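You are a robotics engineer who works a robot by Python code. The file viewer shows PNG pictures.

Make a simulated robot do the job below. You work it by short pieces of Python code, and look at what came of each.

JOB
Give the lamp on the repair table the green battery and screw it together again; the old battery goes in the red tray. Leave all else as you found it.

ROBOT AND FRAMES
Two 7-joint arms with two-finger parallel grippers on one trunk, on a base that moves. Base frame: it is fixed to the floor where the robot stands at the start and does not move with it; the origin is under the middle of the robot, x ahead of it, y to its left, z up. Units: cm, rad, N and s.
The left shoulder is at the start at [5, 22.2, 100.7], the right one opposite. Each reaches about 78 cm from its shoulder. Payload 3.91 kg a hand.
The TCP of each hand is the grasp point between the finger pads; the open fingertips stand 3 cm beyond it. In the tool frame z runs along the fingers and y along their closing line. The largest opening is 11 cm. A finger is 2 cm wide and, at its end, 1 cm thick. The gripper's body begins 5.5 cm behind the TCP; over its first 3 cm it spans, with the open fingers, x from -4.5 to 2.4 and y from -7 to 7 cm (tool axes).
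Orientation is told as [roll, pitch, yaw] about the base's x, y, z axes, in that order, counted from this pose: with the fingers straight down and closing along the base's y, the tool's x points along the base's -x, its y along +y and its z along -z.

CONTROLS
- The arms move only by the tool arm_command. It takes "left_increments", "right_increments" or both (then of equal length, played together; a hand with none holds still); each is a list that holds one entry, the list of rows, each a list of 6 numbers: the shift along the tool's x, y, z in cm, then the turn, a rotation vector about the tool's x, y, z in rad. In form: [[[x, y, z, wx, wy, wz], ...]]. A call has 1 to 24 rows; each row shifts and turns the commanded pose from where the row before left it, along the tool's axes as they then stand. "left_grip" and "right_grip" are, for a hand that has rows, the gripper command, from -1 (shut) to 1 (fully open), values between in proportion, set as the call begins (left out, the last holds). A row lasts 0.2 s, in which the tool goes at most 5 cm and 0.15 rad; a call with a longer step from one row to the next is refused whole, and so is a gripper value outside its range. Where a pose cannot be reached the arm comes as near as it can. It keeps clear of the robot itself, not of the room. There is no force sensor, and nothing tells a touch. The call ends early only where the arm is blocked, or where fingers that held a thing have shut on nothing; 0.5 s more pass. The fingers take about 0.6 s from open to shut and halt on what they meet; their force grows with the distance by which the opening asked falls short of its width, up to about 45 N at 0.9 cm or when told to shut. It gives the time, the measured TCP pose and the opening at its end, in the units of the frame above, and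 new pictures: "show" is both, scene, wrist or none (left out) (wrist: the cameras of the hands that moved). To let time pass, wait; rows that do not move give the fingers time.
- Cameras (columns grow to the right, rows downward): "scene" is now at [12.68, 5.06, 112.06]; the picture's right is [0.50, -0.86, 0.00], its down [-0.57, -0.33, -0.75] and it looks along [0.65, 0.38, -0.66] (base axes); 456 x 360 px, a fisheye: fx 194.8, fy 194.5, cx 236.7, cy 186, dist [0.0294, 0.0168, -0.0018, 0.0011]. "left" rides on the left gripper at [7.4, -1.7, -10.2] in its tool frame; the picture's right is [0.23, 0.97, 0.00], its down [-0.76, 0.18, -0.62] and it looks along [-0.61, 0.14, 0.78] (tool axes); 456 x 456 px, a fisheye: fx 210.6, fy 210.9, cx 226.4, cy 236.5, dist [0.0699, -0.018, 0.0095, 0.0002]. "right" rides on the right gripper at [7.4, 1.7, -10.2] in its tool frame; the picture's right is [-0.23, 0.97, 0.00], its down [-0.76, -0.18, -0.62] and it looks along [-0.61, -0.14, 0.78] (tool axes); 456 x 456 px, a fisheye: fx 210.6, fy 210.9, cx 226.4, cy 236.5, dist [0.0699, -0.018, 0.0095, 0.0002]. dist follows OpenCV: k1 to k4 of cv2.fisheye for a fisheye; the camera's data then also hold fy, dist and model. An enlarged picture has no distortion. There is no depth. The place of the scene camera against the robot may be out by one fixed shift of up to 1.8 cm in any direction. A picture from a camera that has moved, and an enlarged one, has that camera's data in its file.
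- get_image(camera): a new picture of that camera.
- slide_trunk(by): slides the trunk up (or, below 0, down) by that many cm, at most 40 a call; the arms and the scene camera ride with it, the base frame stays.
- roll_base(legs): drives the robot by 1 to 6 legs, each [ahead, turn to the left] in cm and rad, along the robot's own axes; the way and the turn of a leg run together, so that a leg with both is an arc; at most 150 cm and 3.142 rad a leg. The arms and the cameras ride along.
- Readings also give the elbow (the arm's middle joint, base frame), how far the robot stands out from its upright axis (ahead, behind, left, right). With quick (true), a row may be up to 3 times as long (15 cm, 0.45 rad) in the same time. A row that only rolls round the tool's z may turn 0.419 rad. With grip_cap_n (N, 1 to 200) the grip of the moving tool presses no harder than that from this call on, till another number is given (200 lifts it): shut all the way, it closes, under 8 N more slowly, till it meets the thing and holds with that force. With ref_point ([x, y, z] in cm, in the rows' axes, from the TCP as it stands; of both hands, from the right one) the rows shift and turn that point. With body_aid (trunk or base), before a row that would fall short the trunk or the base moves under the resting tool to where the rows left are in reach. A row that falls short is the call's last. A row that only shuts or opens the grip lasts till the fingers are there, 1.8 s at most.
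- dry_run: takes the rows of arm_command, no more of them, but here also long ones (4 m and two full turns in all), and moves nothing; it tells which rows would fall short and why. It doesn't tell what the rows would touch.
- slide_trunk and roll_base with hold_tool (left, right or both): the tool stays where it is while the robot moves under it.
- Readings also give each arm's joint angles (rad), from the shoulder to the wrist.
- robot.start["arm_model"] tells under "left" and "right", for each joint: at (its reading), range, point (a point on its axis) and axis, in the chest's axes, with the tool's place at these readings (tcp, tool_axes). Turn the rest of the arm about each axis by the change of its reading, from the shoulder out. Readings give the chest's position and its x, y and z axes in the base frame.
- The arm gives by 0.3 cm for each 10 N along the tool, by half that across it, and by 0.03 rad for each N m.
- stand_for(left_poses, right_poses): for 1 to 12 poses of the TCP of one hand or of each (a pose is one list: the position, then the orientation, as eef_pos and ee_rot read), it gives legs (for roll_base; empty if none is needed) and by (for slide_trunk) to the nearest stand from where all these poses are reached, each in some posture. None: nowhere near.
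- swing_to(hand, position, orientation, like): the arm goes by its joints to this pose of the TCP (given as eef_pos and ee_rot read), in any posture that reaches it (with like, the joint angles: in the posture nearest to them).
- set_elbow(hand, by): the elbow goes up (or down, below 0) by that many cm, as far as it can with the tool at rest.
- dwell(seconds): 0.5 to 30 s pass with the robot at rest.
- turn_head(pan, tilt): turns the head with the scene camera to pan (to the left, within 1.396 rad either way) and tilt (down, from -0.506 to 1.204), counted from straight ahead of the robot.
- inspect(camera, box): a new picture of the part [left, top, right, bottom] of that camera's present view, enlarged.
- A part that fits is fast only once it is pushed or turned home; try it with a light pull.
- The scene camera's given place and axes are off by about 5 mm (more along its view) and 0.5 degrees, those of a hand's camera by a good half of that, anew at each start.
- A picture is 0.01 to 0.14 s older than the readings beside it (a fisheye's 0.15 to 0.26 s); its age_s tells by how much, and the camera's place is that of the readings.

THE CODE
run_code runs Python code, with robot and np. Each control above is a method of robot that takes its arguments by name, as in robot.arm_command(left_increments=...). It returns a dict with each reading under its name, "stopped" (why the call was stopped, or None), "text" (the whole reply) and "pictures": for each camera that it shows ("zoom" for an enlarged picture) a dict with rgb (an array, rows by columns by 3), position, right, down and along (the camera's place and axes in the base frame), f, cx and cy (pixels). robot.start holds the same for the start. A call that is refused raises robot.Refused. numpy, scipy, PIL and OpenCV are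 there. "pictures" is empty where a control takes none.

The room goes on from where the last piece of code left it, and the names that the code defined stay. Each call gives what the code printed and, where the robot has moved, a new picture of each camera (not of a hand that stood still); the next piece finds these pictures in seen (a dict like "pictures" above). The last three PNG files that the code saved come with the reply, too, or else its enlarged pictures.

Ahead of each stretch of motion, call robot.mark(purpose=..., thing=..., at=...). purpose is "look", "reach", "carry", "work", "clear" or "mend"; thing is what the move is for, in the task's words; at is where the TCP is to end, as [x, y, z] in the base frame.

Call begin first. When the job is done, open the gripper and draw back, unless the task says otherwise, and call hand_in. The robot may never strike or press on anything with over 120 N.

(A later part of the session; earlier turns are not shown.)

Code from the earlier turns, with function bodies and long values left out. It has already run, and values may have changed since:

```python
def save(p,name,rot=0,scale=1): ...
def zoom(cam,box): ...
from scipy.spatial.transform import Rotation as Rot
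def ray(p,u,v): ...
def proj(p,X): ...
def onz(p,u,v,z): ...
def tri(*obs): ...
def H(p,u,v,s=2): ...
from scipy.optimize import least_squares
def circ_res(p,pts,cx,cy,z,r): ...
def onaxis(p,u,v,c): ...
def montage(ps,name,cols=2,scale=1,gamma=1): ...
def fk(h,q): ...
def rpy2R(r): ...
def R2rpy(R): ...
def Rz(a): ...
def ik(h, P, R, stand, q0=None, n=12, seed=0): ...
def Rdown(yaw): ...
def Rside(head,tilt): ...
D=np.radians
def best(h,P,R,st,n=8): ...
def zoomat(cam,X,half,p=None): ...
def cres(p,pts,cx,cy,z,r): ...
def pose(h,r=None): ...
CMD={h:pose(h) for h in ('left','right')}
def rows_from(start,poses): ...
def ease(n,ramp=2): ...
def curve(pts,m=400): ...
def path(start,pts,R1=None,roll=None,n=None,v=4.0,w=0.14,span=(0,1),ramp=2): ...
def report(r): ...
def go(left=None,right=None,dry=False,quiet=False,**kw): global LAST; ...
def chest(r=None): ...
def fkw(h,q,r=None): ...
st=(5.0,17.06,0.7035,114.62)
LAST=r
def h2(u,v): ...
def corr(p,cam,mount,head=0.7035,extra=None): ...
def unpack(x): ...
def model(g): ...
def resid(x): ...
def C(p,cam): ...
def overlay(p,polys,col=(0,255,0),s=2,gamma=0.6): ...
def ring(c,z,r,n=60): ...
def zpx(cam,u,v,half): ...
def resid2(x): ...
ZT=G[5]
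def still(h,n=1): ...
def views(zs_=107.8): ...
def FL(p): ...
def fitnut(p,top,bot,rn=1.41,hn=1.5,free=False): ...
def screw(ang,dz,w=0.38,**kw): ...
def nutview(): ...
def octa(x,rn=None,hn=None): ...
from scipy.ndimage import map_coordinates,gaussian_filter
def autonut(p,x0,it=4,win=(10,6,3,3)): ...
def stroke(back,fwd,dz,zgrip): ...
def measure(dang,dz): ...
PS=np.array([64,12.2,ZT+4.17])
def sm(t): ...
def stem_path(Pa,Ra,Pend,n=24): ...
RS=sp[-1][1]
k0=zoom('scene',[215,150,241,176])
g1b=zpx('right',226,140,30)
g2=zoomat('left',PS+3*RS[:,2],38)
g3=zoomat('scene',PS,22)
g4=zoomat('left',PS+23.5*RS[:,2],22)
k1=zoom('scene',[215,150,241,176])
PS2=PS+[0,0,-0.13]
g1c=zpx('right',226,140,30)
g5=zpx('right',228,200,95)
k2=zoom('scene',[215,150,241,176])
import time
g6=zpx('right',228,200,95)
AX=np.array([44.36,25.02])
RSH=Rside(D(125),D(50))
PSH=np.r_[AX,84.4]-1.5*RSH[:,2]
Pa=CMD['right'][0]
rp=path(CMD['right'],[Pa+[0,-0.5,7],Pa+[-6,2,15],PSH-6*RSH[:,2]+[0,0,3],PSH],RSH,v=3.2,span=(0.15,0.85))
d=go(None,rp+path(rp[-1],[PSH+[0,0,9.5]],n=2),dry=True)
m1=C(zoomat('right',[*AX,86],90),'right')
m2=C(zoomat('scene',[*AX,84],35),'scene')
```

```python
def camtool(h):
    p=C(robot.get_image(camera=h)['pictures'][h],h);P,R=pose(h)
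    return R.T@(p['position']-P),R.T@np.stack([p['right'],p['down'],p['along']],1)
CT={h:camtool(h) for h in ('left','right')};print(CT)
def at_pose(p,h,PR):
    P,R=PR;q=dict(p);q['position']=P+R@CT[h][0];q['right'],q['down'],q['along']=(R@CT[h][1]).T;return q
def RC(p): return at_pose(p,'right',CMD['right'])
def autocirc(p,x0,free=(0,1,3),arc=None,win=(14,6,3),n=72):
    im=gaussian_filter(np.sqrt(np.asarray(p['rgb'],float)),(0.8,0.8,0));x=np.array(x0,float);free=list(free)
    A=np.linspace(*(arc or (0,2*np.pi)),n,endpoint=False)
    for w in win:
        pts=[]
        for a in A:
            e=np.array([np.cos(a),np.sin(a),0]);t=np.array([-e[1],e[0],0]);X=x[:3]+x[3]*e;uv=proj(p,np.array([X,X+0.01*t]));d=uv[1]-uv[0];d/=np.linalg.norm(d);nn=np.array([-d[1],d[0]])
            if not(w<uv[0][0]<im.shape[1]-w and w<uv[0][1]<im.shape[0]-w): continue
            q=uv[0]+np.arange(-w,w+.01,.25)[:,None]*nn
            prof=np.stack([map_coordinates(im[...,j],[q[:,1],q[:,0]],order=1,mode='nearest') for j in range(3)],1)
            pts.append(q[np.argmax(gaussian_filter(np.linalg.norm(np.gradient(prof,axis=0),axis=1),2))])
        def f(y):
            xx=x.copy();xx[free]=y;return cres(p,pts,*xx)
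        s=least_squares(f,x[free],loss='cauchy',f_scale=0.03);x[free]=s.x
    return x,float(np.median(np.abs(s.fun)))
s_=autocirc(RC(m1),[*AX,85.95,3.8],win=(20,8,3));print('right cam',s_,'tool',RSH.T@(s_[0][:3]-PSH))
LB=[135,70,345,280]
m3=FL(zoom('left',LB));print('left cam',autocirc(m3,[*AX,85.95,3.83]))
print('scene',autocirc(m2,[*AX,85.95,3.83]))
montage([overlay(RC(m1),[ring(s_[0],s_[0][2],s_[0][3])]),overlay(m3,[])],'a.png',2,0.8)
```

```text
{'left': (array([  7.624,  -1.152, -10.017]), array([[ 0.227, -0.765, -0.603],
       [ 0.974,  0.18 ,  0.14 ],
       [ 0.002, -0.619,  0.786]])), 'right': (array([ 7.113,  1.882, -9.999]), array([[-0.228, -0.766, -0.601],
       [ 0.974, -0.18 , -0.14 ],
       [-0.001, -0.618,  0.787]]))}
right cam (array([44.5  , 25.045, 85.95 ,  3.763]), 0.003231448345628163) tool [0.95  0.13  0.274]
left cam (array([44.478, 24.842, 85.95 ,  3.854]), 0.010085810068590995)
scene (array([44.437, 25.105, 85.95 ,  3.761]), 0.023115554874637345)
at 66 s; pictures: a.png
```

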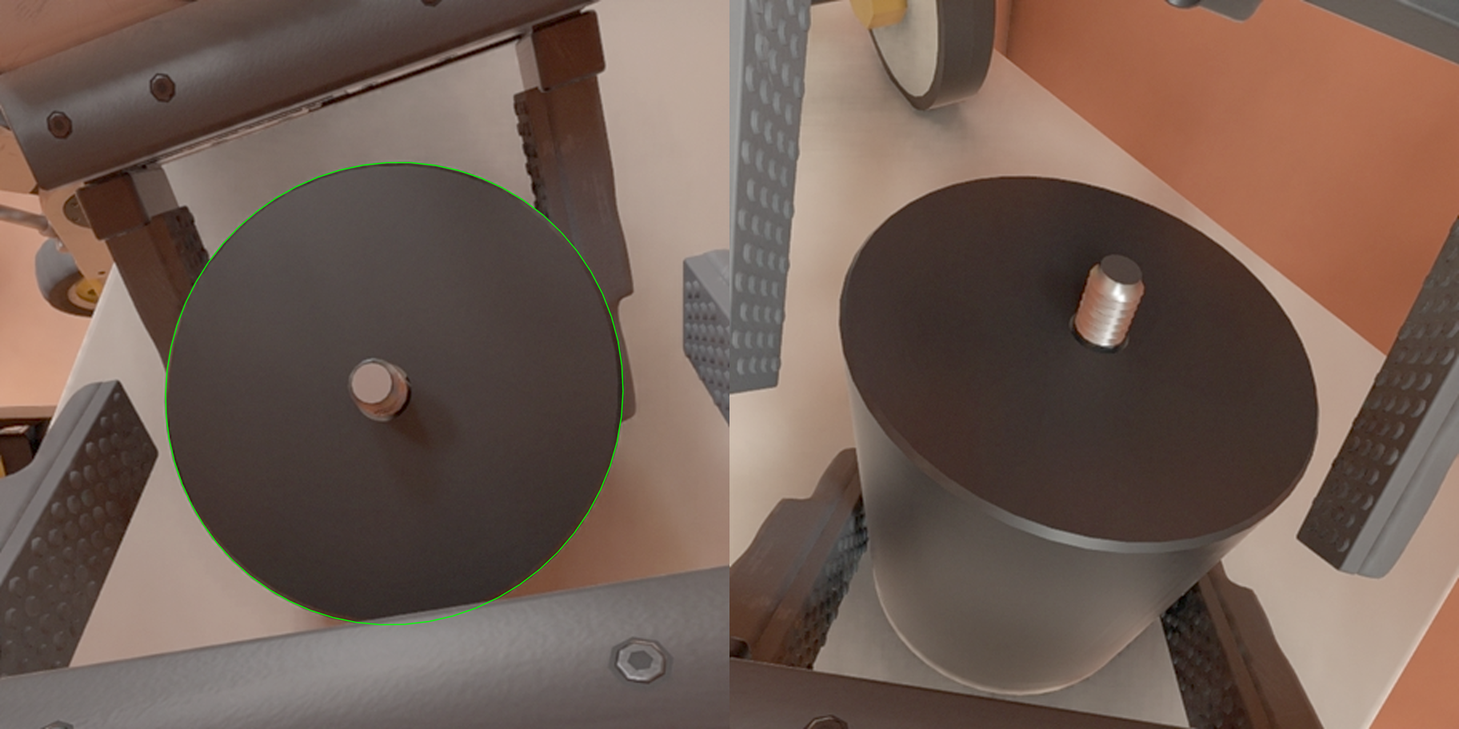

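```python
PSH=PSH+0.13*RSH[:,1]
go(None,path(CMD['right'],[PSH],n=1)+[(PSH,RSH)]*3,right_grip=-1,grip_cap_n=30)
RB=[140,125,310,295]
SH_REF=dict(cmd=CMD['right'],rv=RC(zoom('right',RB)),lv=FL(zoom('left',LB)),hv=RC(zpx('right',221,213,30)))
print(autocirc(SH_REF['rv'],s_[0]),autocirc(SH_REF['lv'],[*AX,85.95,3.83]))
robot.mark(purpose='work',thing='lift the shell off the lamp',at=[float(x) for x in PSH+[0,0,9.5]])
r=go(still('left'),still('right',3)+path(CMD['right'],[PSH+[0,0,1.6]],n=4),left_grip=0.62)
m4=FL(zoom('left',LB));m5=zoomat('scene',[*AX,82],25)
montage([m4,m5],'a.png',2,1.6,0.55)
```

```text
left pos [43.19 26.57 80.55] rot [0.004 1.097 2.272] open 7.62 dP [-0.05   0.111 -0.037] dR [ 0.001  0.003 -0.   ] 
   q [ 0.691  0.19  -1.333  1.496  1.358 -0.545  2.403] elbow [6.7, 52.52, 92.3]
right pos [45.11 24.47 85.57] rot [ 0.001  0.702 -0.957] open 8.01 dP [0.09  0.165 0.021] dR [0.004 0.002 0.002] 
   q [ 1.077  1.299 -1.536  2.033 -1.262  0.77  -1.052] elbow [47.94, -12.77, 109.63]
stopped None clock 67.4 chest [5.07, 16.99, 114.67]
(array([44.459, 25.005, 85.95 ,  3.794]), 0.0065058303990175315) (array([44.476, 24.838, 85.95 ,  3.85 ]), 0.009828872594162652)
left pos [43.22 26.6  80.54] rot [0.004 1.098 2.276] open 8.95 dP [-0.02   0.141 -0.047] dR [0.    0.002 0.004] 
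   q [ 0.691  0.19  -1.333  1.494  1.358 -0.545  2.403] elbow [6.7, 52.52, 92.3]
right pos [45.22 24.42 87.1 ] rot [-0.001  0.702 -0.957] open 7.6 dP [ 0.2    0.115 -0.049] dR [0.003 0.003 0.004] 
   q [ 1.103  1.316 -1.515  2.061 -1.257  0.805 -1.021] elbow [48.01, -12.52, 110.53]
stopped None clock 69.4 chest [5.07, 16.99, 114.67]
at 69 s; pictures: scene, right, left, a.png
```

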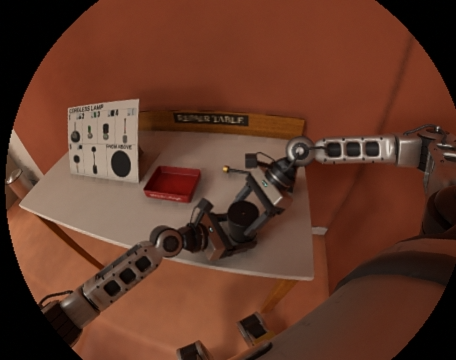

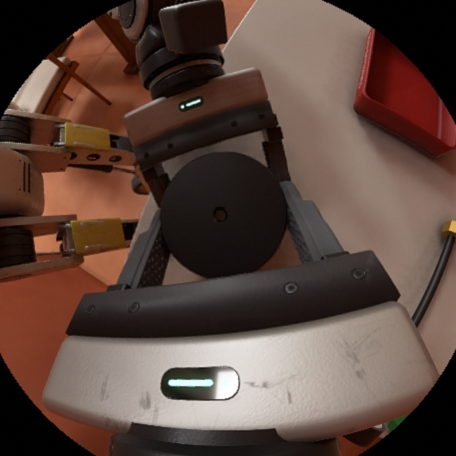

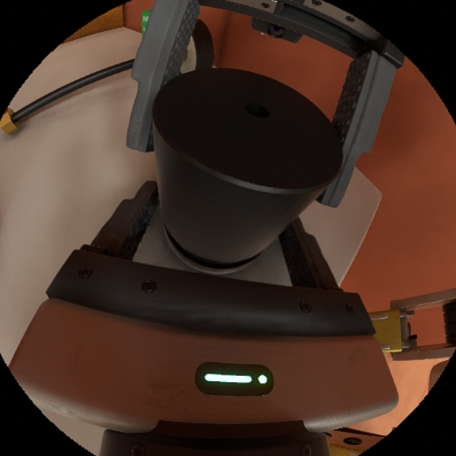

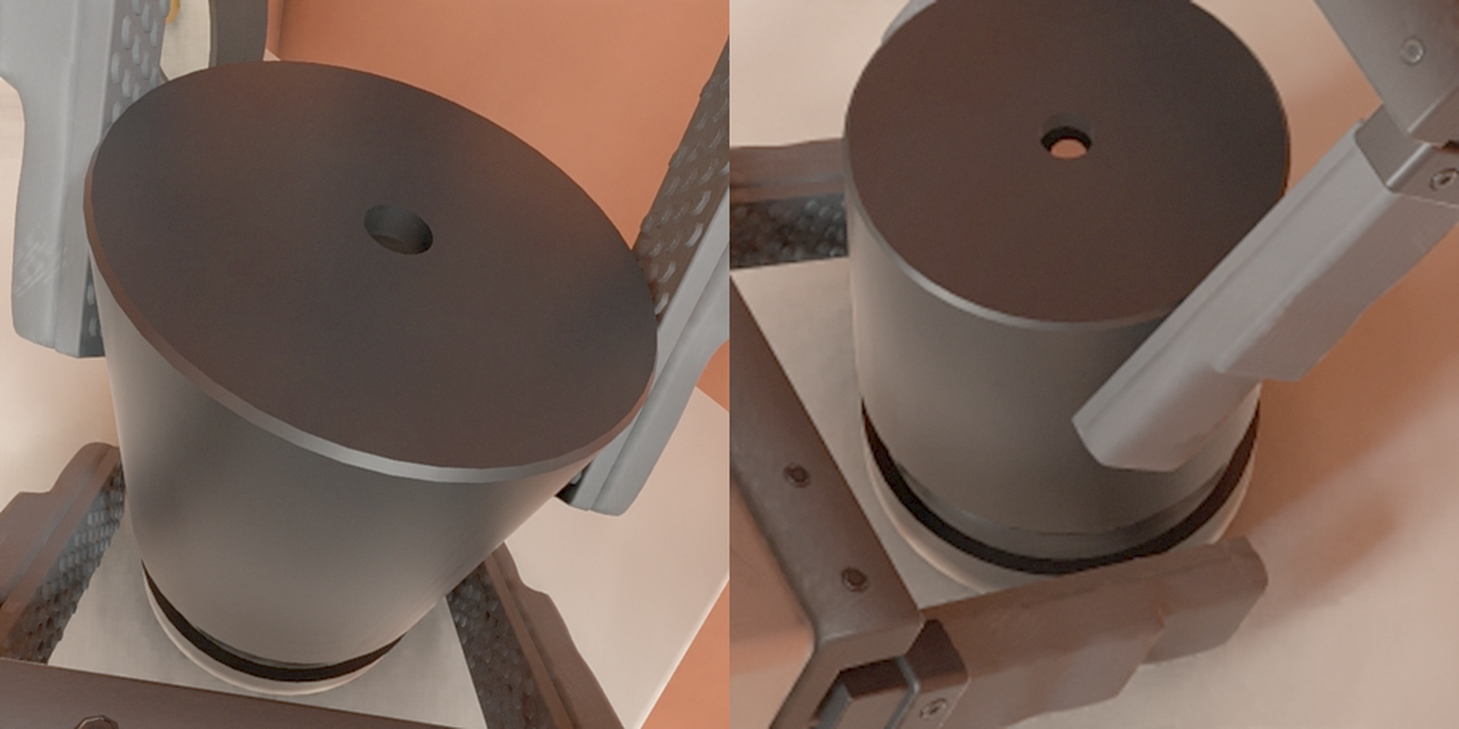

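```python
SH_UP=dict(cmd=CMD['right'],rv=RC(zoom('right',RB)),lv=m4,hv=RC(zpx('right',221,213,30)),sv=m5)
print(autocirc(SH_UP['rv'],[44.5,25.04,87.55,3.79]),autocirc(m4,[44.47,24.85,87.55,3.85]))
PARK=PSH+[11.8,2.2,0]
robot.mark(purpose='carry',thing='lamp shell',at=[float(x) for x in PARK+[0,0,-1.4]])
rp=path(CMD['right'],[PSH+[0,0,8],PSH+[0,0,11.5],PARK+[-1,0,11.5],PARK+[0,0,4],PARK+[0,0,0]],v=2.2)
print(np.array([p[0]-PSH for p in rp]))
d=go(None,rp,dry=True);assert 'every row' in d['text']
r=go(None,rp)
n1_=FL(zoom('left',LB));n2_=C(zoomat('scene',[*AX,82],25),'scene');n3_=RC(zoomat('right',[*AX,82.5],50))
montage([n1_],'a.png',1,2,0.55);montage([n2_],'b.png',1,2,0.55);montage([n3_],'c.png',1,2,0.55)
```

```text
(array([44.59 , 25.109, 87.55 ,  3.8  ]), 0.006079549229955683) (array([44.572, 24.891, 87.55 ,  3.873]), 0.013982945535509606)
[[ 0.     0.     2.314]
 [ 0.     0.     3.741]
 [ 0.     0.     5.883]
 [-0.    -0.     8.024]
 [ 0.082  0.017 10.154]
 [ 1.836  0.374 11.196]
 [ 3.915  0.798 11.461]
 [ 6.013  1.224 11.487]
 [ 8.088  1.639 11.193]
 [ 9.971  1.998 10.275]
 [11.132  2.187  8.524]
 [11.462  2.2    6.412]
 [11.652  2.2    4.279]
 [11.764  2.2    2.141]
 [11.796  2.2    0.714]
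 [11.8    2.2    0.   ]]
16 rows: every row is in reach
left pos [43.22 26.58 80.53] rot [0.004 1.098 2.276] open 8.95 dP [-0.02   0.121 -0.057] dR [0.    0.002 0.004] 
   q [ 0.691  0.188 -1.333  1.494  1.356 -0.545  2.405] elbow [6.58, 52.6, 92.3]
right pos [56.9  26.6  85.63] rot [-0.002  0.701 -0.959] open 7.6 dP [0.08  0.095 0.081] dR [0.001 0.003 0.002] 
   q [ 1.157  1.11  -1.489  1.518 -1.019  1.016 -1.365] elbow [50.3, -7.67, 108.68]
stopped None clock 73.3 chest [5.08, 16.99, 114.63]
at 73 s; pictures: scene, right, a.png, b.png, c.png
```

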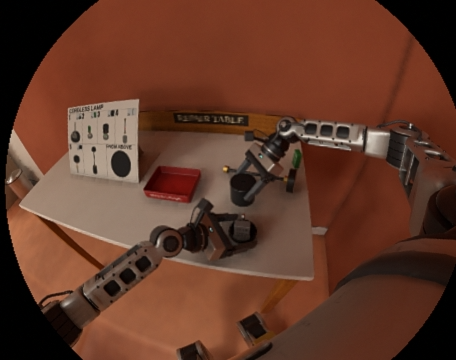

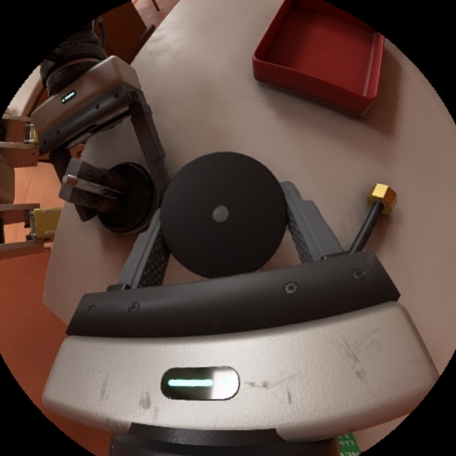

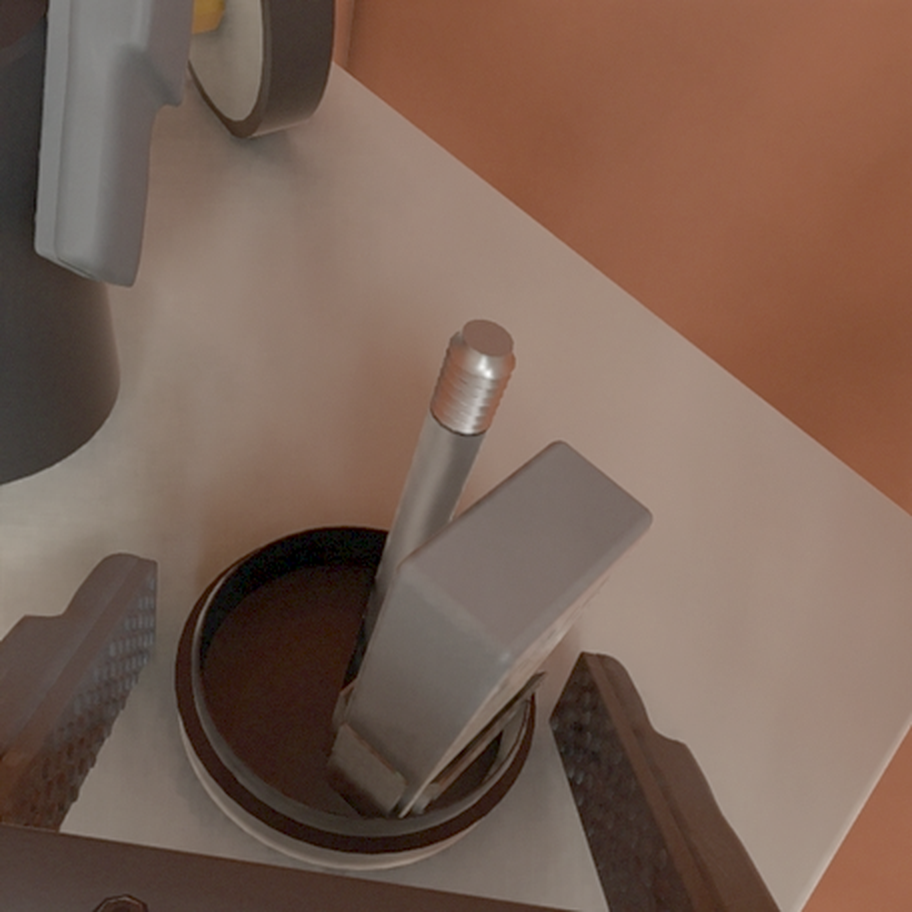

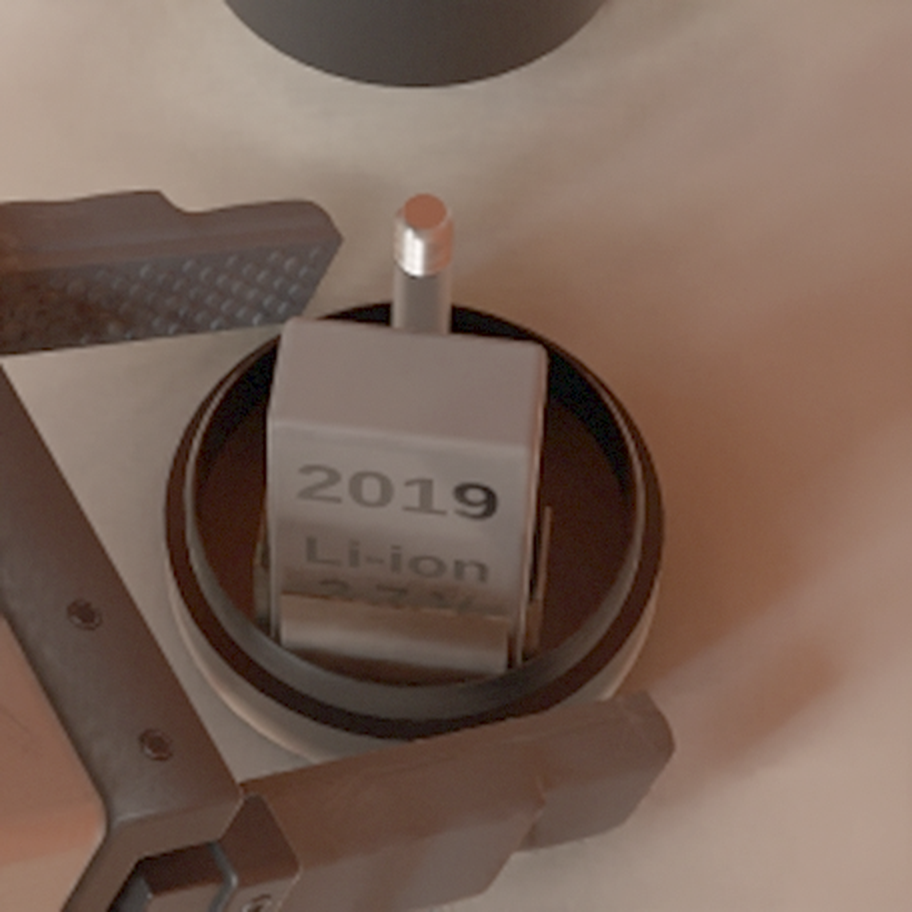

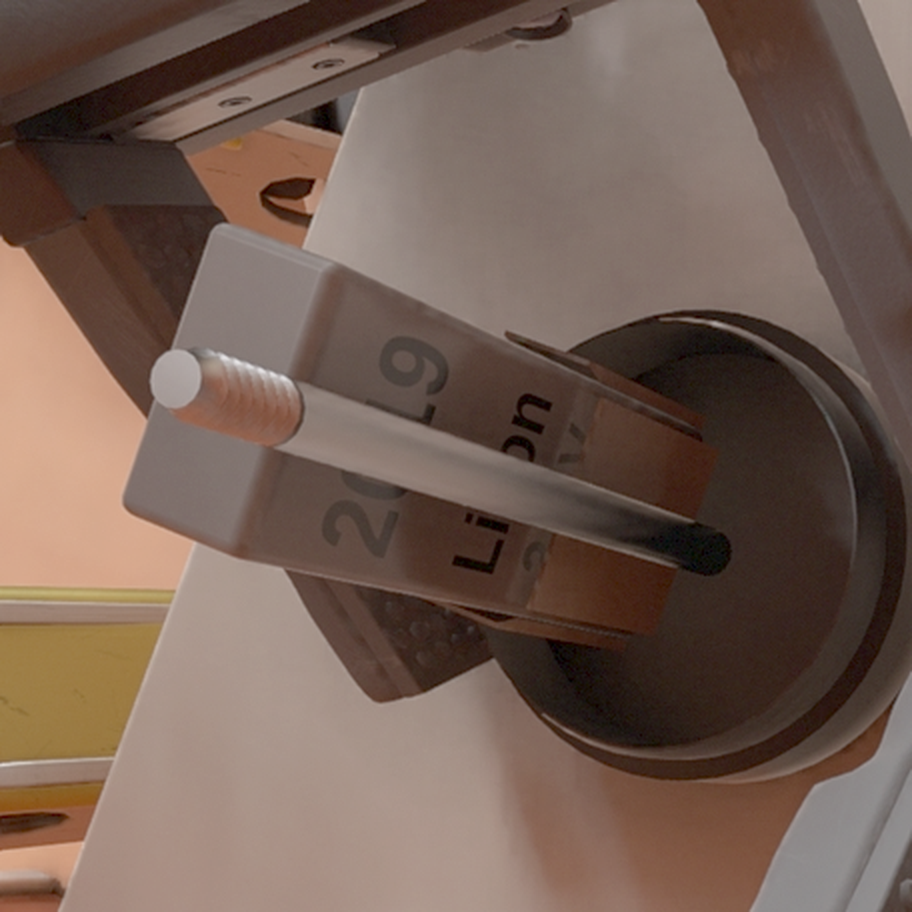

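```python
lg_l=[h2(*q) for q in [(176,690),(200,760),(270,828),(370,853),(460,830),(520,770),(537,715),(190,620)]]
lg_r=[h2(*q) for q in [(640,320),(710,310),(800,340),(870,410),(906,520),(890,640),(820,730),(690,779),(590,760)]]
lg_s=[h2(*q) for q in [(164,520),(190,420),(270,340),(380,302),(480,310),(600,385),(655,470),(660,570),(610,670),(400,738),(280,700),(195,620)]]
fl=least_squares(lambda x:cres(n1_,lg_l,*x)+cres(n3_,lg_r,*x)+cres(n2_,lg_s,*x),[44.4,25,79.4,3.8]);print('ledge',fl.x,np.std(fl.fun))
for p,pts in ((n1_,lg_l),(n3_,lg_r),(n2_,lg_s)): print(least_squares(lambda x:cres(p,pts,*x,3.8),[44.4,25,79.4]).x)
print('rod tip',tri(H(n1_,488,337),H(n2_,425,212),H(n3_,175,379)))
bc=[tri(H(n1_,*a),H(n2_,*b),H(n3_,*c)) for a,b,c in zip([(397,565),(560,437),(655,516),(503,662)],[(285,316),(548,342),(534,449),(268,421)],[(332,263),(238,557),(119,508),(216,219)])]
for b in bc: print(b)
B=np.array([b[0] for b in bc]);OBc=B.mean(0);e=(B[0]-B[1]+B[3]-B[2])/2;OBa=np.arctan2(e[1],e[0]);print(OBc,np.degrees(OBa),np.linalg.norm(e))
o1=FL(zoomat('left',[56.2,27.2,82],75));montage([o1],'a.png',1,2,0.55)
print('shell bottom',autocirc(o1,[56.25,27.1,79.4,3.8],free=(2,),arc=(D(120),D(220))),'top',autocirc(o1,[56.25,27.1,85.95,3.8],free=(0,1)))
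o2=C(zoomat('scene',[41,31.8,92],25),'scene');o3=RC(zpx('right',70,70,68));montage([o2,o3],'b.png',2,1.5,0.5)
```

```text
ledge [44.455 25.088 79.254  3.843] 0.06567601267859244
[44.357 25.094 79.513]
[44.67  25.126 79.437]
[44.249 25.11  79.614]
rod tip (array([44.422, 25.093, 87.019]), [0.14154363524954827, 0.07630360047932896, 0.11023176203684279])
(array([43.533, 26.857, 85.264]), [0.1197696224956478, 0.09105385619065942, 0.07700854774308663])
(array([43.818, 23.237, 85.261]), [0.13296028659863296, 0.04216977216888863, 0.1123395922243669])
(array([42.05 , 23.147, 85.274]), [0.13005382018157943, 0.057427114373200513, 0.10958426814445682])
(array([41.796, 26.751, 85.244]), [0.1146920726614685, 0.06587253460716257, 0.0846000241009377])
[42.799 24.998 85.261] 94.26792909542593 3.6215458513708287
shell bottom (array([56.25 , 27.1  , 79.446,  3.8  ]), 0.06748962084843813) top (array([56.959, 27.123, 85.95 ,  3.8  ]), 0.08328254825143744)
at 73 s; pictures: a.png, b.png
```

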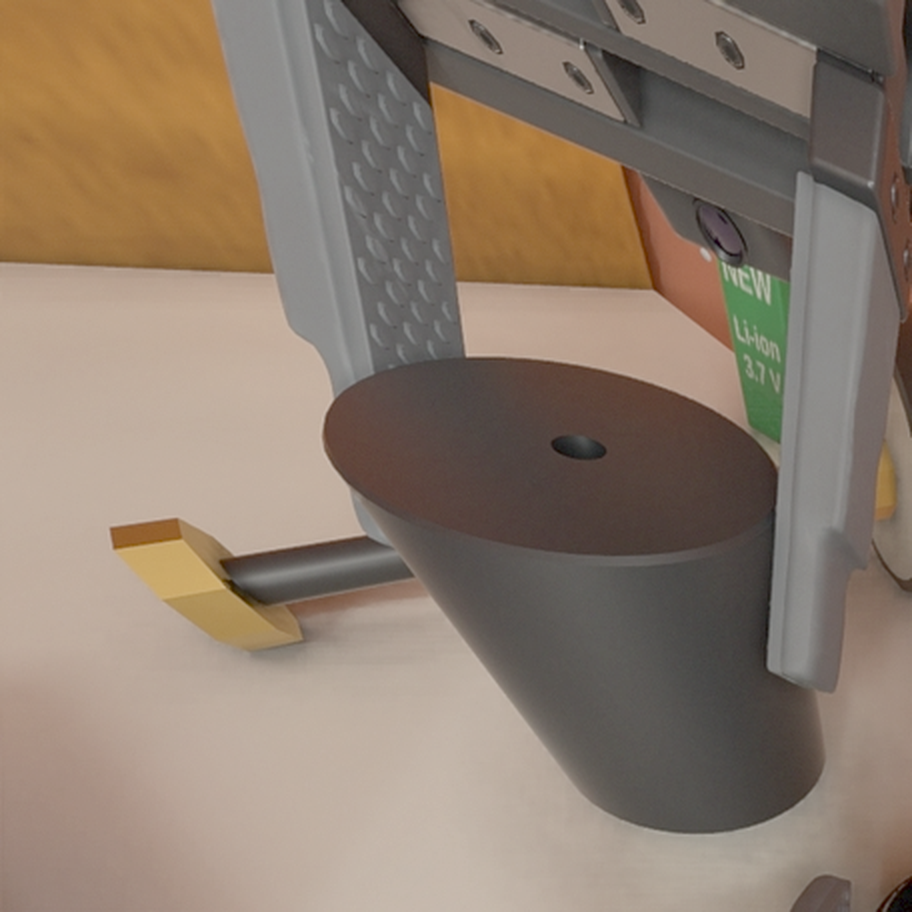

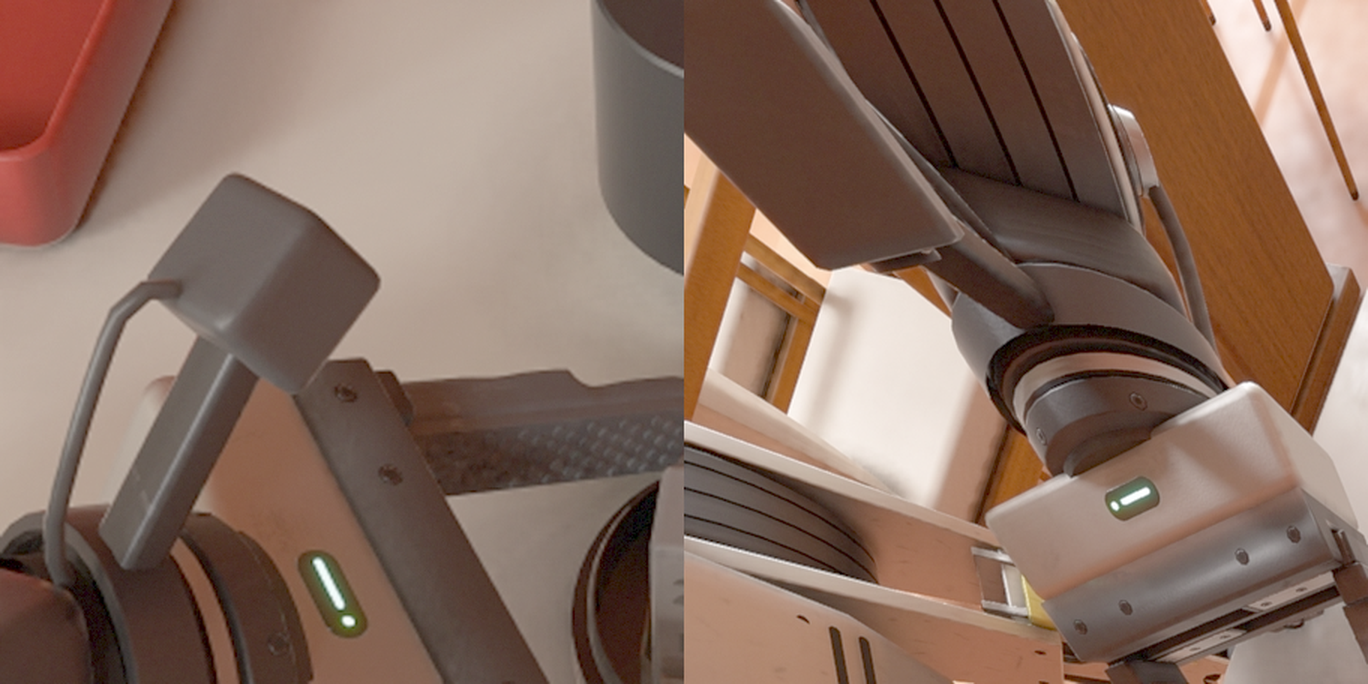

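```python
PARK2=PARK+[0,0,-1.47]
r=go(None,path(CMD['right'],[PARK2],n=3),quiet=True)
p1=RC(zoom('right',RB))
robot.mark(purpose='clear',thing='lamp shell',at=[float(x) for x in PARK2])
r=go(None,still('right',1),right_grip=0.85,grip_cap_n=45)
SH_PARK=dict(cmd=CMD['right'],rv=RC(zoom('right',RB)))
print(autocirc(p1,[56.35,27.3,84.5,3.8]),autocirc(SH_PARK['rv'],[56.35,27.3,84.5,3.8]))
def boxes(h,PR,o):
    P,R=PR;I=np.eye(3);cp,cA=CT[h]
    L=[((0,0,-8.4),I,(2.6,6.0,2.9)),((-3.4,0,-9.4),I,(1.1,2,2.1)),((0,o/2+.75,-1.25),I,(1,.75,4.25)),((0,-o/2-.75,-1.25),I,(1,.75,4.25)),
       (cp-1.8*cA[:,2],cA,(1.4,1.4,1.8)),((5.5,cp[1]*.7,-13),I,(2.5,.7,1.5)),((0,0,-17),I,(3.3,3.3,5.7))]
    return [(P+R@np.array(c_),R@A,np.array(e)) for c_,A,e in L]
gg=np.array([[a,b,c_] for a in np.linspace(-1,1,7) for b in np.linspace(-1,1,9) for c_ in np.linspace(-1,1,7) if max(abs(a),abs(b),abs(c_))==1])
def clear(A,B_):
    m=(1e9,)
    for i,(c1_,R1,e1_) in enumerate(A):
        for j,(c2,R2,e2_) in enumerate(B_):
            for (ca,Ra,ea),(cb,Rb,eb) in (((c1_,R1,e1_),(c2,R2,e2_)),((c2,R2,e2_),(c1_,R1,e1_))):
                q=np.abs(((gg*ea)@Ra.T+ca-cb)@Rb)-eb;dd=(np.linalg.norm(np.maximum(q,0),axis=1)+np.minimum(q.max(1),0)).min()
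                if dd<m[0]: m=(round(float(dd),1),i,j)
    return m
def Lpose(hd,al=27,d=1.75,zc=0.33):
    R=Rside(D(hd),D(al));return np.r_[AX,ZT+zc+3*np.sin(D(al))+np.cos(D(al))]-d*np.array([np.cos(D(hd)),np.sin(D(hd)),0]),R
for hd in (-50,-35,-20,-5):
    for side in (184.3,4.3):
        out=[]
        for tau in (0,15,25,35,45):
            R=Rside(D(side),D(90-tau if side>100 else 90+tau));P=np.array([42.8,25,83.9])-1.4*R[:,2]
            out.append(min(clear(boxes('left',Lpose(hd),7.6),boxes('right',(P+[0,0,dz],R),5.5 if dz==0 else 3.6)) for dz in (0,2,4)))
        print(hd,side,out)
```

```text
left pos [43.21 26.6  80.54] rot [0.005 1.098 2.274] open 8.95 dP [-0.03   0.141 -0.047] dR [-0.     0.003  0.001] 
   q [ 0.691  0.19  -1.333  1.496  1.356 -0.545  2.405] elbow [6.9, 52.2, 92.18]
right pos [56.93 26.58 84.09] rot [-0.002  0.703 -0.957] open 10.26 dP [0.11  0.075 0.011] dR [0.003 0.004 0.004] 
   q [ 1.131  1.094 -1.491  1.492 -1.016  0.997 -1.395] elbow [50.34, -7.22, 108.22]
stopped None clock 74.7 chest [5.07, 16.99, 114.63]
(array([56.399, 27.303, 84.5  ,  3.789]), 0.006870658192684509) (array([56.397, 27.298, 84.5  ,  3.788]), 0.007143537923070209)
-50 184.3 [(-1.1, 4, 0), (0.0, 4, 0), (0.8, 0, 2), (0.8, 0, 2), (0.7, 0, 2)]
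-50 4.3 [(-1.1, 4, 0), (0.0, 4, 0), (0.8, 0, 3), (0.8, 0, 3), (0.7, 0, 3)]
-35 184.3 [(-0.7, 4, 0), (0.9, 4, 0), (1.0, 0, 2), (0.8, 0, 2), (0.7, 0, 2)]
-35 4.3 [(-0.7, 4, 0), (0.9, 4, 0), (1.0, 0, 3), (0.8, 0, 3), (0.7, 0, 3)]
-20 184.3 [(0.2, 3, 2), (0.1, 4, 4), (0.4, 3, 2), (0.5, 3, 2), (0.6, 3, 2)]
-20 4.3 [(0.2, 3, 3), (0.3, 3, 3), (0.4, 3, 3), (0.5, 3, 3), (0.6, 3, 3)]
-5 184.3 [(-0.3, 4, 4), (-0.0, 3, 2), (0.1, 3, 2), (-0.0, 3, 2), (-0.1, 3, 2)]
-5 4.3 [(-0.2, 4, 1), (-0.0, 3, 3), (0.1, 3, 3), (-0.0, 3, 3), (-0.1, 3, 3)]
at 75 s; pictures: scene, right, 206_zoom.png, 208_zoom.png
```

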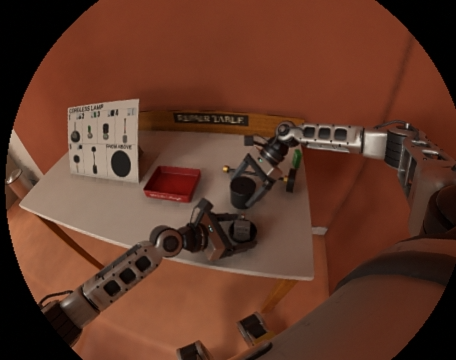

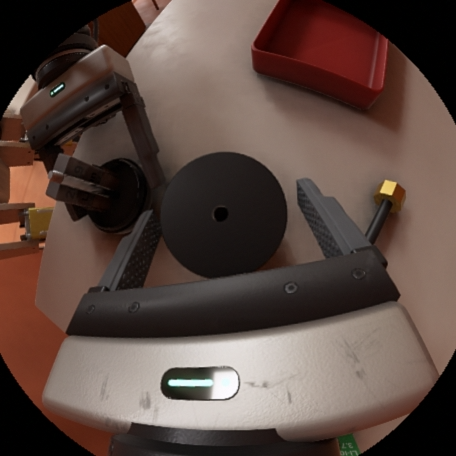

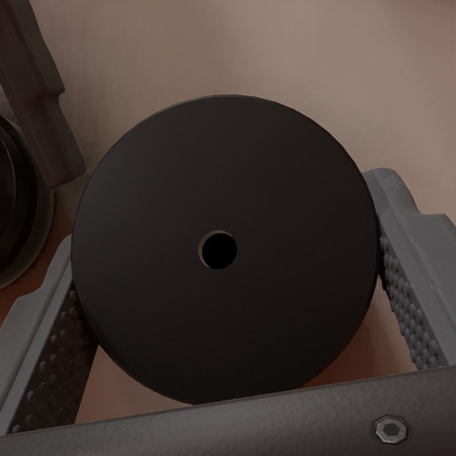

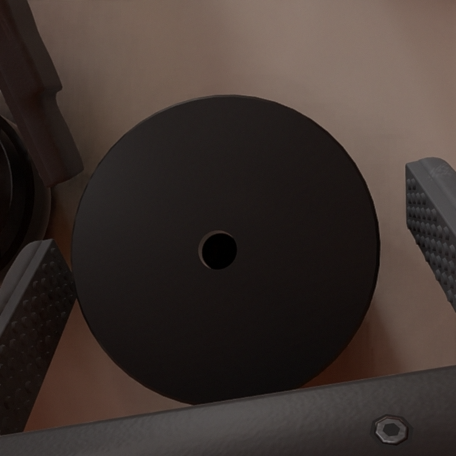

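```python
TAU=30
def Rbat(a): return Rside(a-np.pi/2,D(90+TAU))
RB0=Rbat(OBa)
def Pbat(top,R): return np.array(top)+[0,0,-1.25]-1.6*R[:,2]
PB0=Pbat([42.8,24.97,85.26],RB0);print(PB0,RB0)
PBpre=PB0-7*RB0[:,2]+[0,0,1.5]
Pa=CMD['right'][0]
rp1=path(CMD['right'],[Pa+[0,0,7],Pa+[-3,-1,10],PBpre],RB0,v=3,w=0.148,span=(0.0,1),ramp=1)
# keep the turn back until the fingers are above the shell
n=len(rp1)+2;Cv=curve([Pa,Pa+[0,0,7],Pa+[-3,-1,10.5],PBpre]);s=np.r_[0,np.cumsum(np.linalg.norm(np.diff(Cv,axis=0),axis=1))]
a=np.interp(np.arange(1,n+1),[0,1,2,3,4,n],[0,1.5,4,6,7.2,s[-1]])
rp1=[(np.array([np.interp(a[i],s,Cv[:,j]) for j in range(3)]),RSH if i<2 else rp1[i-2][1]) for i in range(n)]
rp2=path(rp1[-1],[PB0-2*RB0[:,2],PB0],v=2.2)
rp3=path(rp2[-1],[PB0+[0,0,9.5]],n=5)
Lb=boxes('left',pose('left'),7.6)
print(len(rp1),min(clear(Lb,boxes('right',p,10.3)) for p in rp1),[clear(Lb,boxes('right',p,4.9)) for p in rp2],[clear(Lb,boxes('right',p,3.6)) for p in rp3])
rows=rows_from(CMD['right'],rp1[1::2]+[rp1[-1]]+rp2+rp3)
try: print(robot.dry_run(right_increments=[rows],right_grip=-0.1)['text'])
except Exception as e: print(e);print(robot.dry_run(right_increments=[rows])['text'])
RG=Rbat(D(196.5));PG=Pbat([77.3,10.5,84.55],RG)
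print(best('right',PB0,RB0,st));print(best('right',PG,RG,st))
```

```text
[43.598 25.03  85.396] [[ 0.864  0.074 -0.499]
 [ 0.064 -0.997 -0.037]
 [-0.5    0.    -0.866]]
19 (2.1, 4, 3) [(3.5, 4, 3), (3.6, 4, 3), (2.4, 0, 3), (1.2, 0, 3), (1.2, 0, 3), (1.3, 0, 3)] [(1.3, 4, 0), (1.6, 0, 3), (2.4, 4, 3), (1.7, 4, 3), (1.6, 4, 3)]
every row is in reach
err 0.00 margin 0.32 q [ 1.74  0.83 -2.24  1.8  -0.98  1.1   1.27] elbow [ 53.   1. 117.]
err 0.00 margin 0.51 q [ 1.4   0.75 -1.79  0.79 -1.89  1.49 -1.03] elbow [ 53.   4. 110.]
at 75 s; pictures: scene
```

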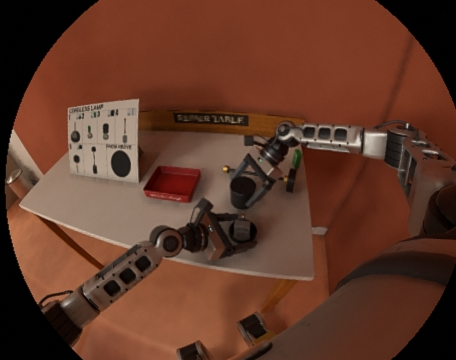

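```python
robot.mark(purpose='reach',thing='old battery',at=[float(x) for x in PB0])
r=go(still('left'),rp1,left_grip=-1,grip_cap_n=45)
q1_=FL(zoom('left',LB));q2_=C(zoomat('scene',[*AX,82],25),'scene');q3_=RC(zoomat('right',[43.2,25,82.5],55))
def batbox(x,dims=(3.55,1.8,6.5)):
    # x: top centre (3), yaw of long side, optional tilt rotvec x,y
    R=Rot.from_rotvec([x[4],x[5],0] if len(x)>4 else [0,0,0]).as_matrix()@Rz(x[3]);l,w,h=dims
    c_=np.array([[l/2,w/2],[-l/2,w/2],[-l/2,-w/2],[l/2,-w/2]])
    T=np.array([x[:3]+R@[a,b,0] for a,b in c_]);Bt=np.array([x[:3]+R@[a,b,-h] for a,b in c_]);return T,Bt
def batpoly(x,**k):
    T,Bt=batbox(np.array(x),**k);return [T[[0,1,2,3,0]],Bt[[0,1,2,3,0]]]+[np.array([T[i],Bt[i]]) for i in range(4)]
xo=np.r_[OBc,OBa]
save(overlay(q1_,batpoly(xo)),'a.png');save(overlay(q2_,batpoly(xo)),'b.png');save(overlay(q3_,batpoly(xo)),'c.png')
```

```text
left pos [43.23 26.61 80.53] rot [0.005 1.098 2.273] open 7.62 dP [-0.01   0.151 -0.057] dR [-0.     0.003 -0.   ] 
   q [ 0.691  0.188 -1.333  1.494  1.358 -0.545  2.403] elbow [6.93, 52.33, 91.92]
right pos [47.1  25.36 92.89] rot [-0.001 -0.53  -3.069] open 10.26 dP [ 0.012  0.07  -0.068] dR [ 0.     0.006 -0.002] 
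   q [ 1.557  0.953 -1.726  1.738 -1.082  1.504  1.36 ] elbow [52.73, -1.87, 113.67]
stopped None clock 79.0 chest [5.07, 16.99, 114.67]
at 79 s; pictures: scene, right, left, a.png, b.png, c.png
```

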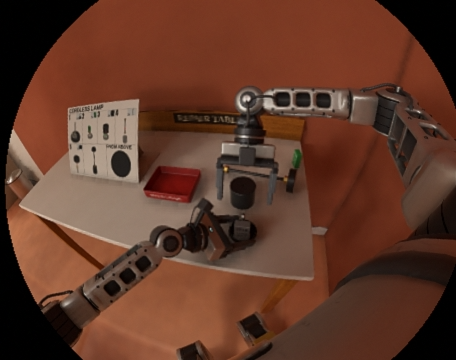

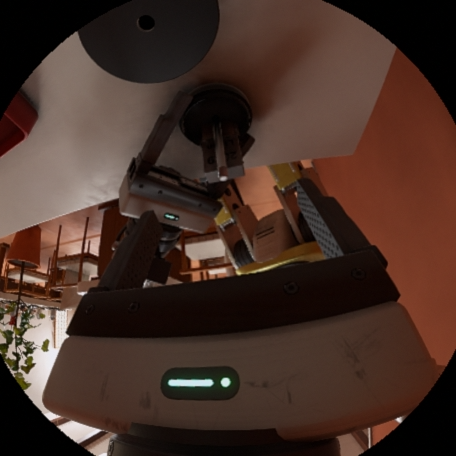

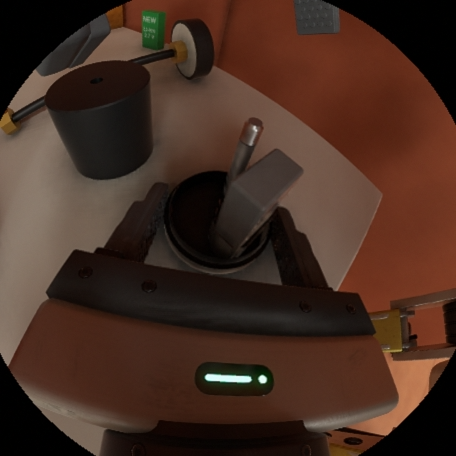

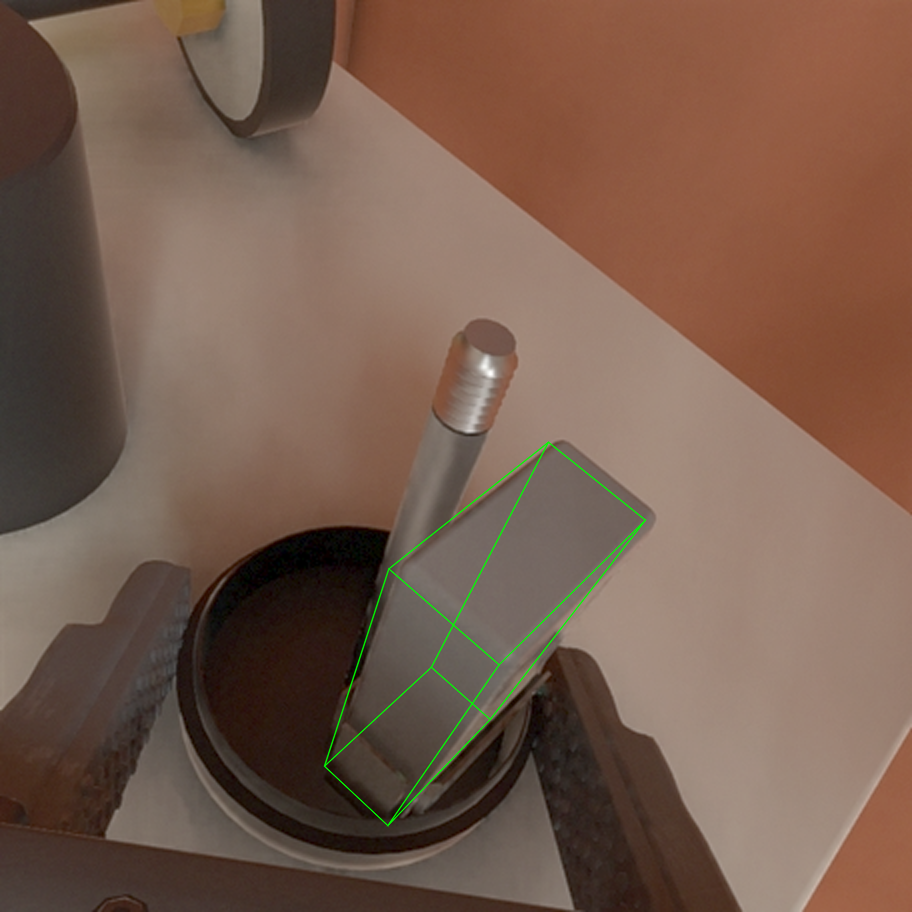

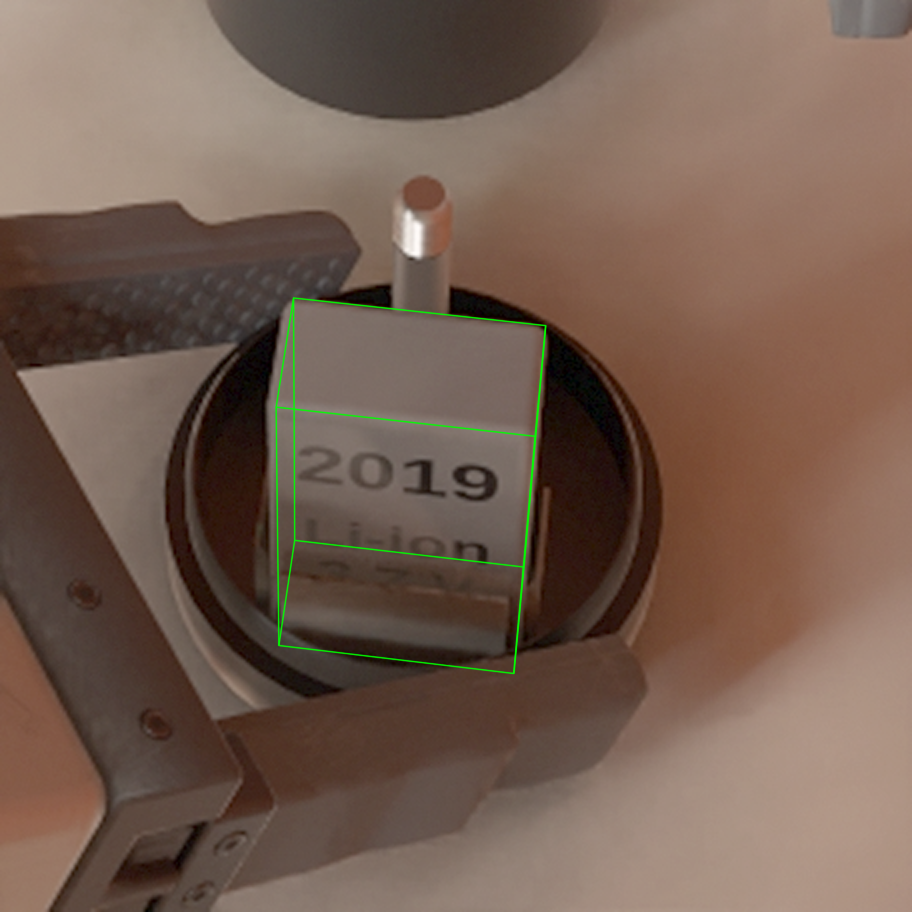

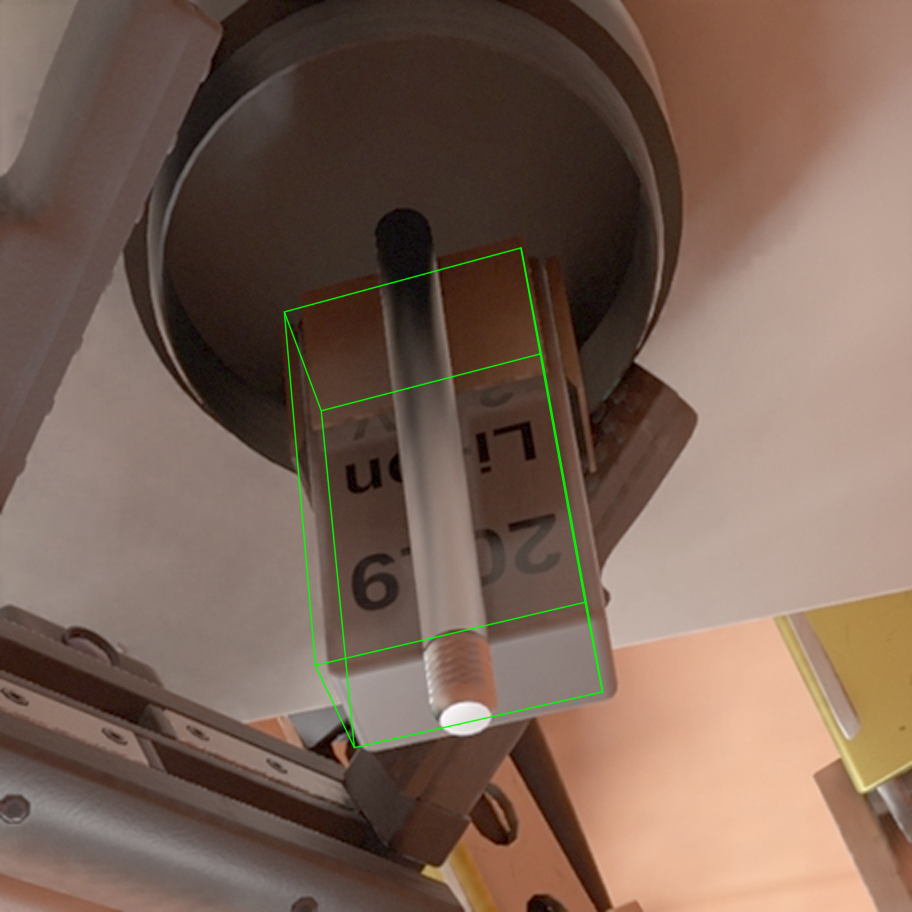

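```python
def fitbat(p,top,bot={},x0=None,free=(0,1,3),s=2,dims=(3.6,1.8,6.5)):
    x=np.array(list(x0)+[0]*(6-len(x0)),float);free=list(free)
    def f(y):
        xx=x.copy();xx[free]=y;T,Bt=batbox(xx,dims)
        return np.concatenate([proj(p,M[k])[0]-(h2(*q) if s==2 else q) for M,dd in ((T,top),(Bt,bot)) for k,q in dd.items()])
    s_=least_squares(f,x[free]);x[free]=s_.x;return x,float(np.std(s_.fun))
# corner order for yaw 94deg: 0:(+y,-x) 1:(-y,-x) 2:(-y,+x) 3:(+y,+x)
xb,e_=fitbat(q3_,{3:(330,675),2:(604,612),1:(620,697),0:(365,754)},x0=xo);print(xb,np.degrees(xb[3]),e_)
xl,e_=fitbat(q1_,{3:(399,565),2:(562,436),1:(659,517),0:(505,662)},x0=xo);print(xl,np.degrees(xl[3]),e_)
ya=(xb[3]+OBa)/2;RB0=Rbat(ya)
PB0=Pbat([(xb[0]+42.8)/2,xb[1],85.26],RB0);print(PB0)
rp2=still('right')+path(CMD['right'],[PB0-2*RB0[:,2],PB0],RB0,v=2.0)
r=go(None,rp2,right_grip=-0.1)
RBB=[130,100,320,290]
q4=RC(zoom('right',RBB));q5=FL(zoom('left',LB));q6=C(zoomat('scene',[43,25,84],30),'scene')
montage([overlay(q4,batpoly(xb)),overlay(q5,[]),overlay(q6,[])],'a.png',3,0.6)
```

```text
[42.583 24.811 85.261  1.641  0.     0.   ] 94.04242299365352 0.8735567687699508
[42.742 24.824 85.261  1.627  0.     0.   ] 93.2397999012074 0.9850745764627712
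[43.489 24.869 85.396]
left pos [43.23 26.61 80.53] rot [0.005 1.098 2.273] open 7.62 dP [-0.01   0.151 -0.057] dR [-0.     0.003 -0.   ] 
   q [ 0.691  0.188 -1.333  1.492  1.36  -0.545  2.402] elbow [6.93, 52.33, 91.92]
right pos [43.52 24.9  85.48] rot [-0.001 -0.532 -3.069] open 4.97 dP [0.031 0.031 0.084] dR [ 0.     0.008 -0.   ] 
   q [ 1.405  0.93  -1.785  1.805 -1.206  1.312  1.386] elbow [52.62, -1.66, 111.14]
stopped None clock 81.2 chest [5.07, 16.99, 114.68]
at 81 s; pictures: scene, right, a.png
```

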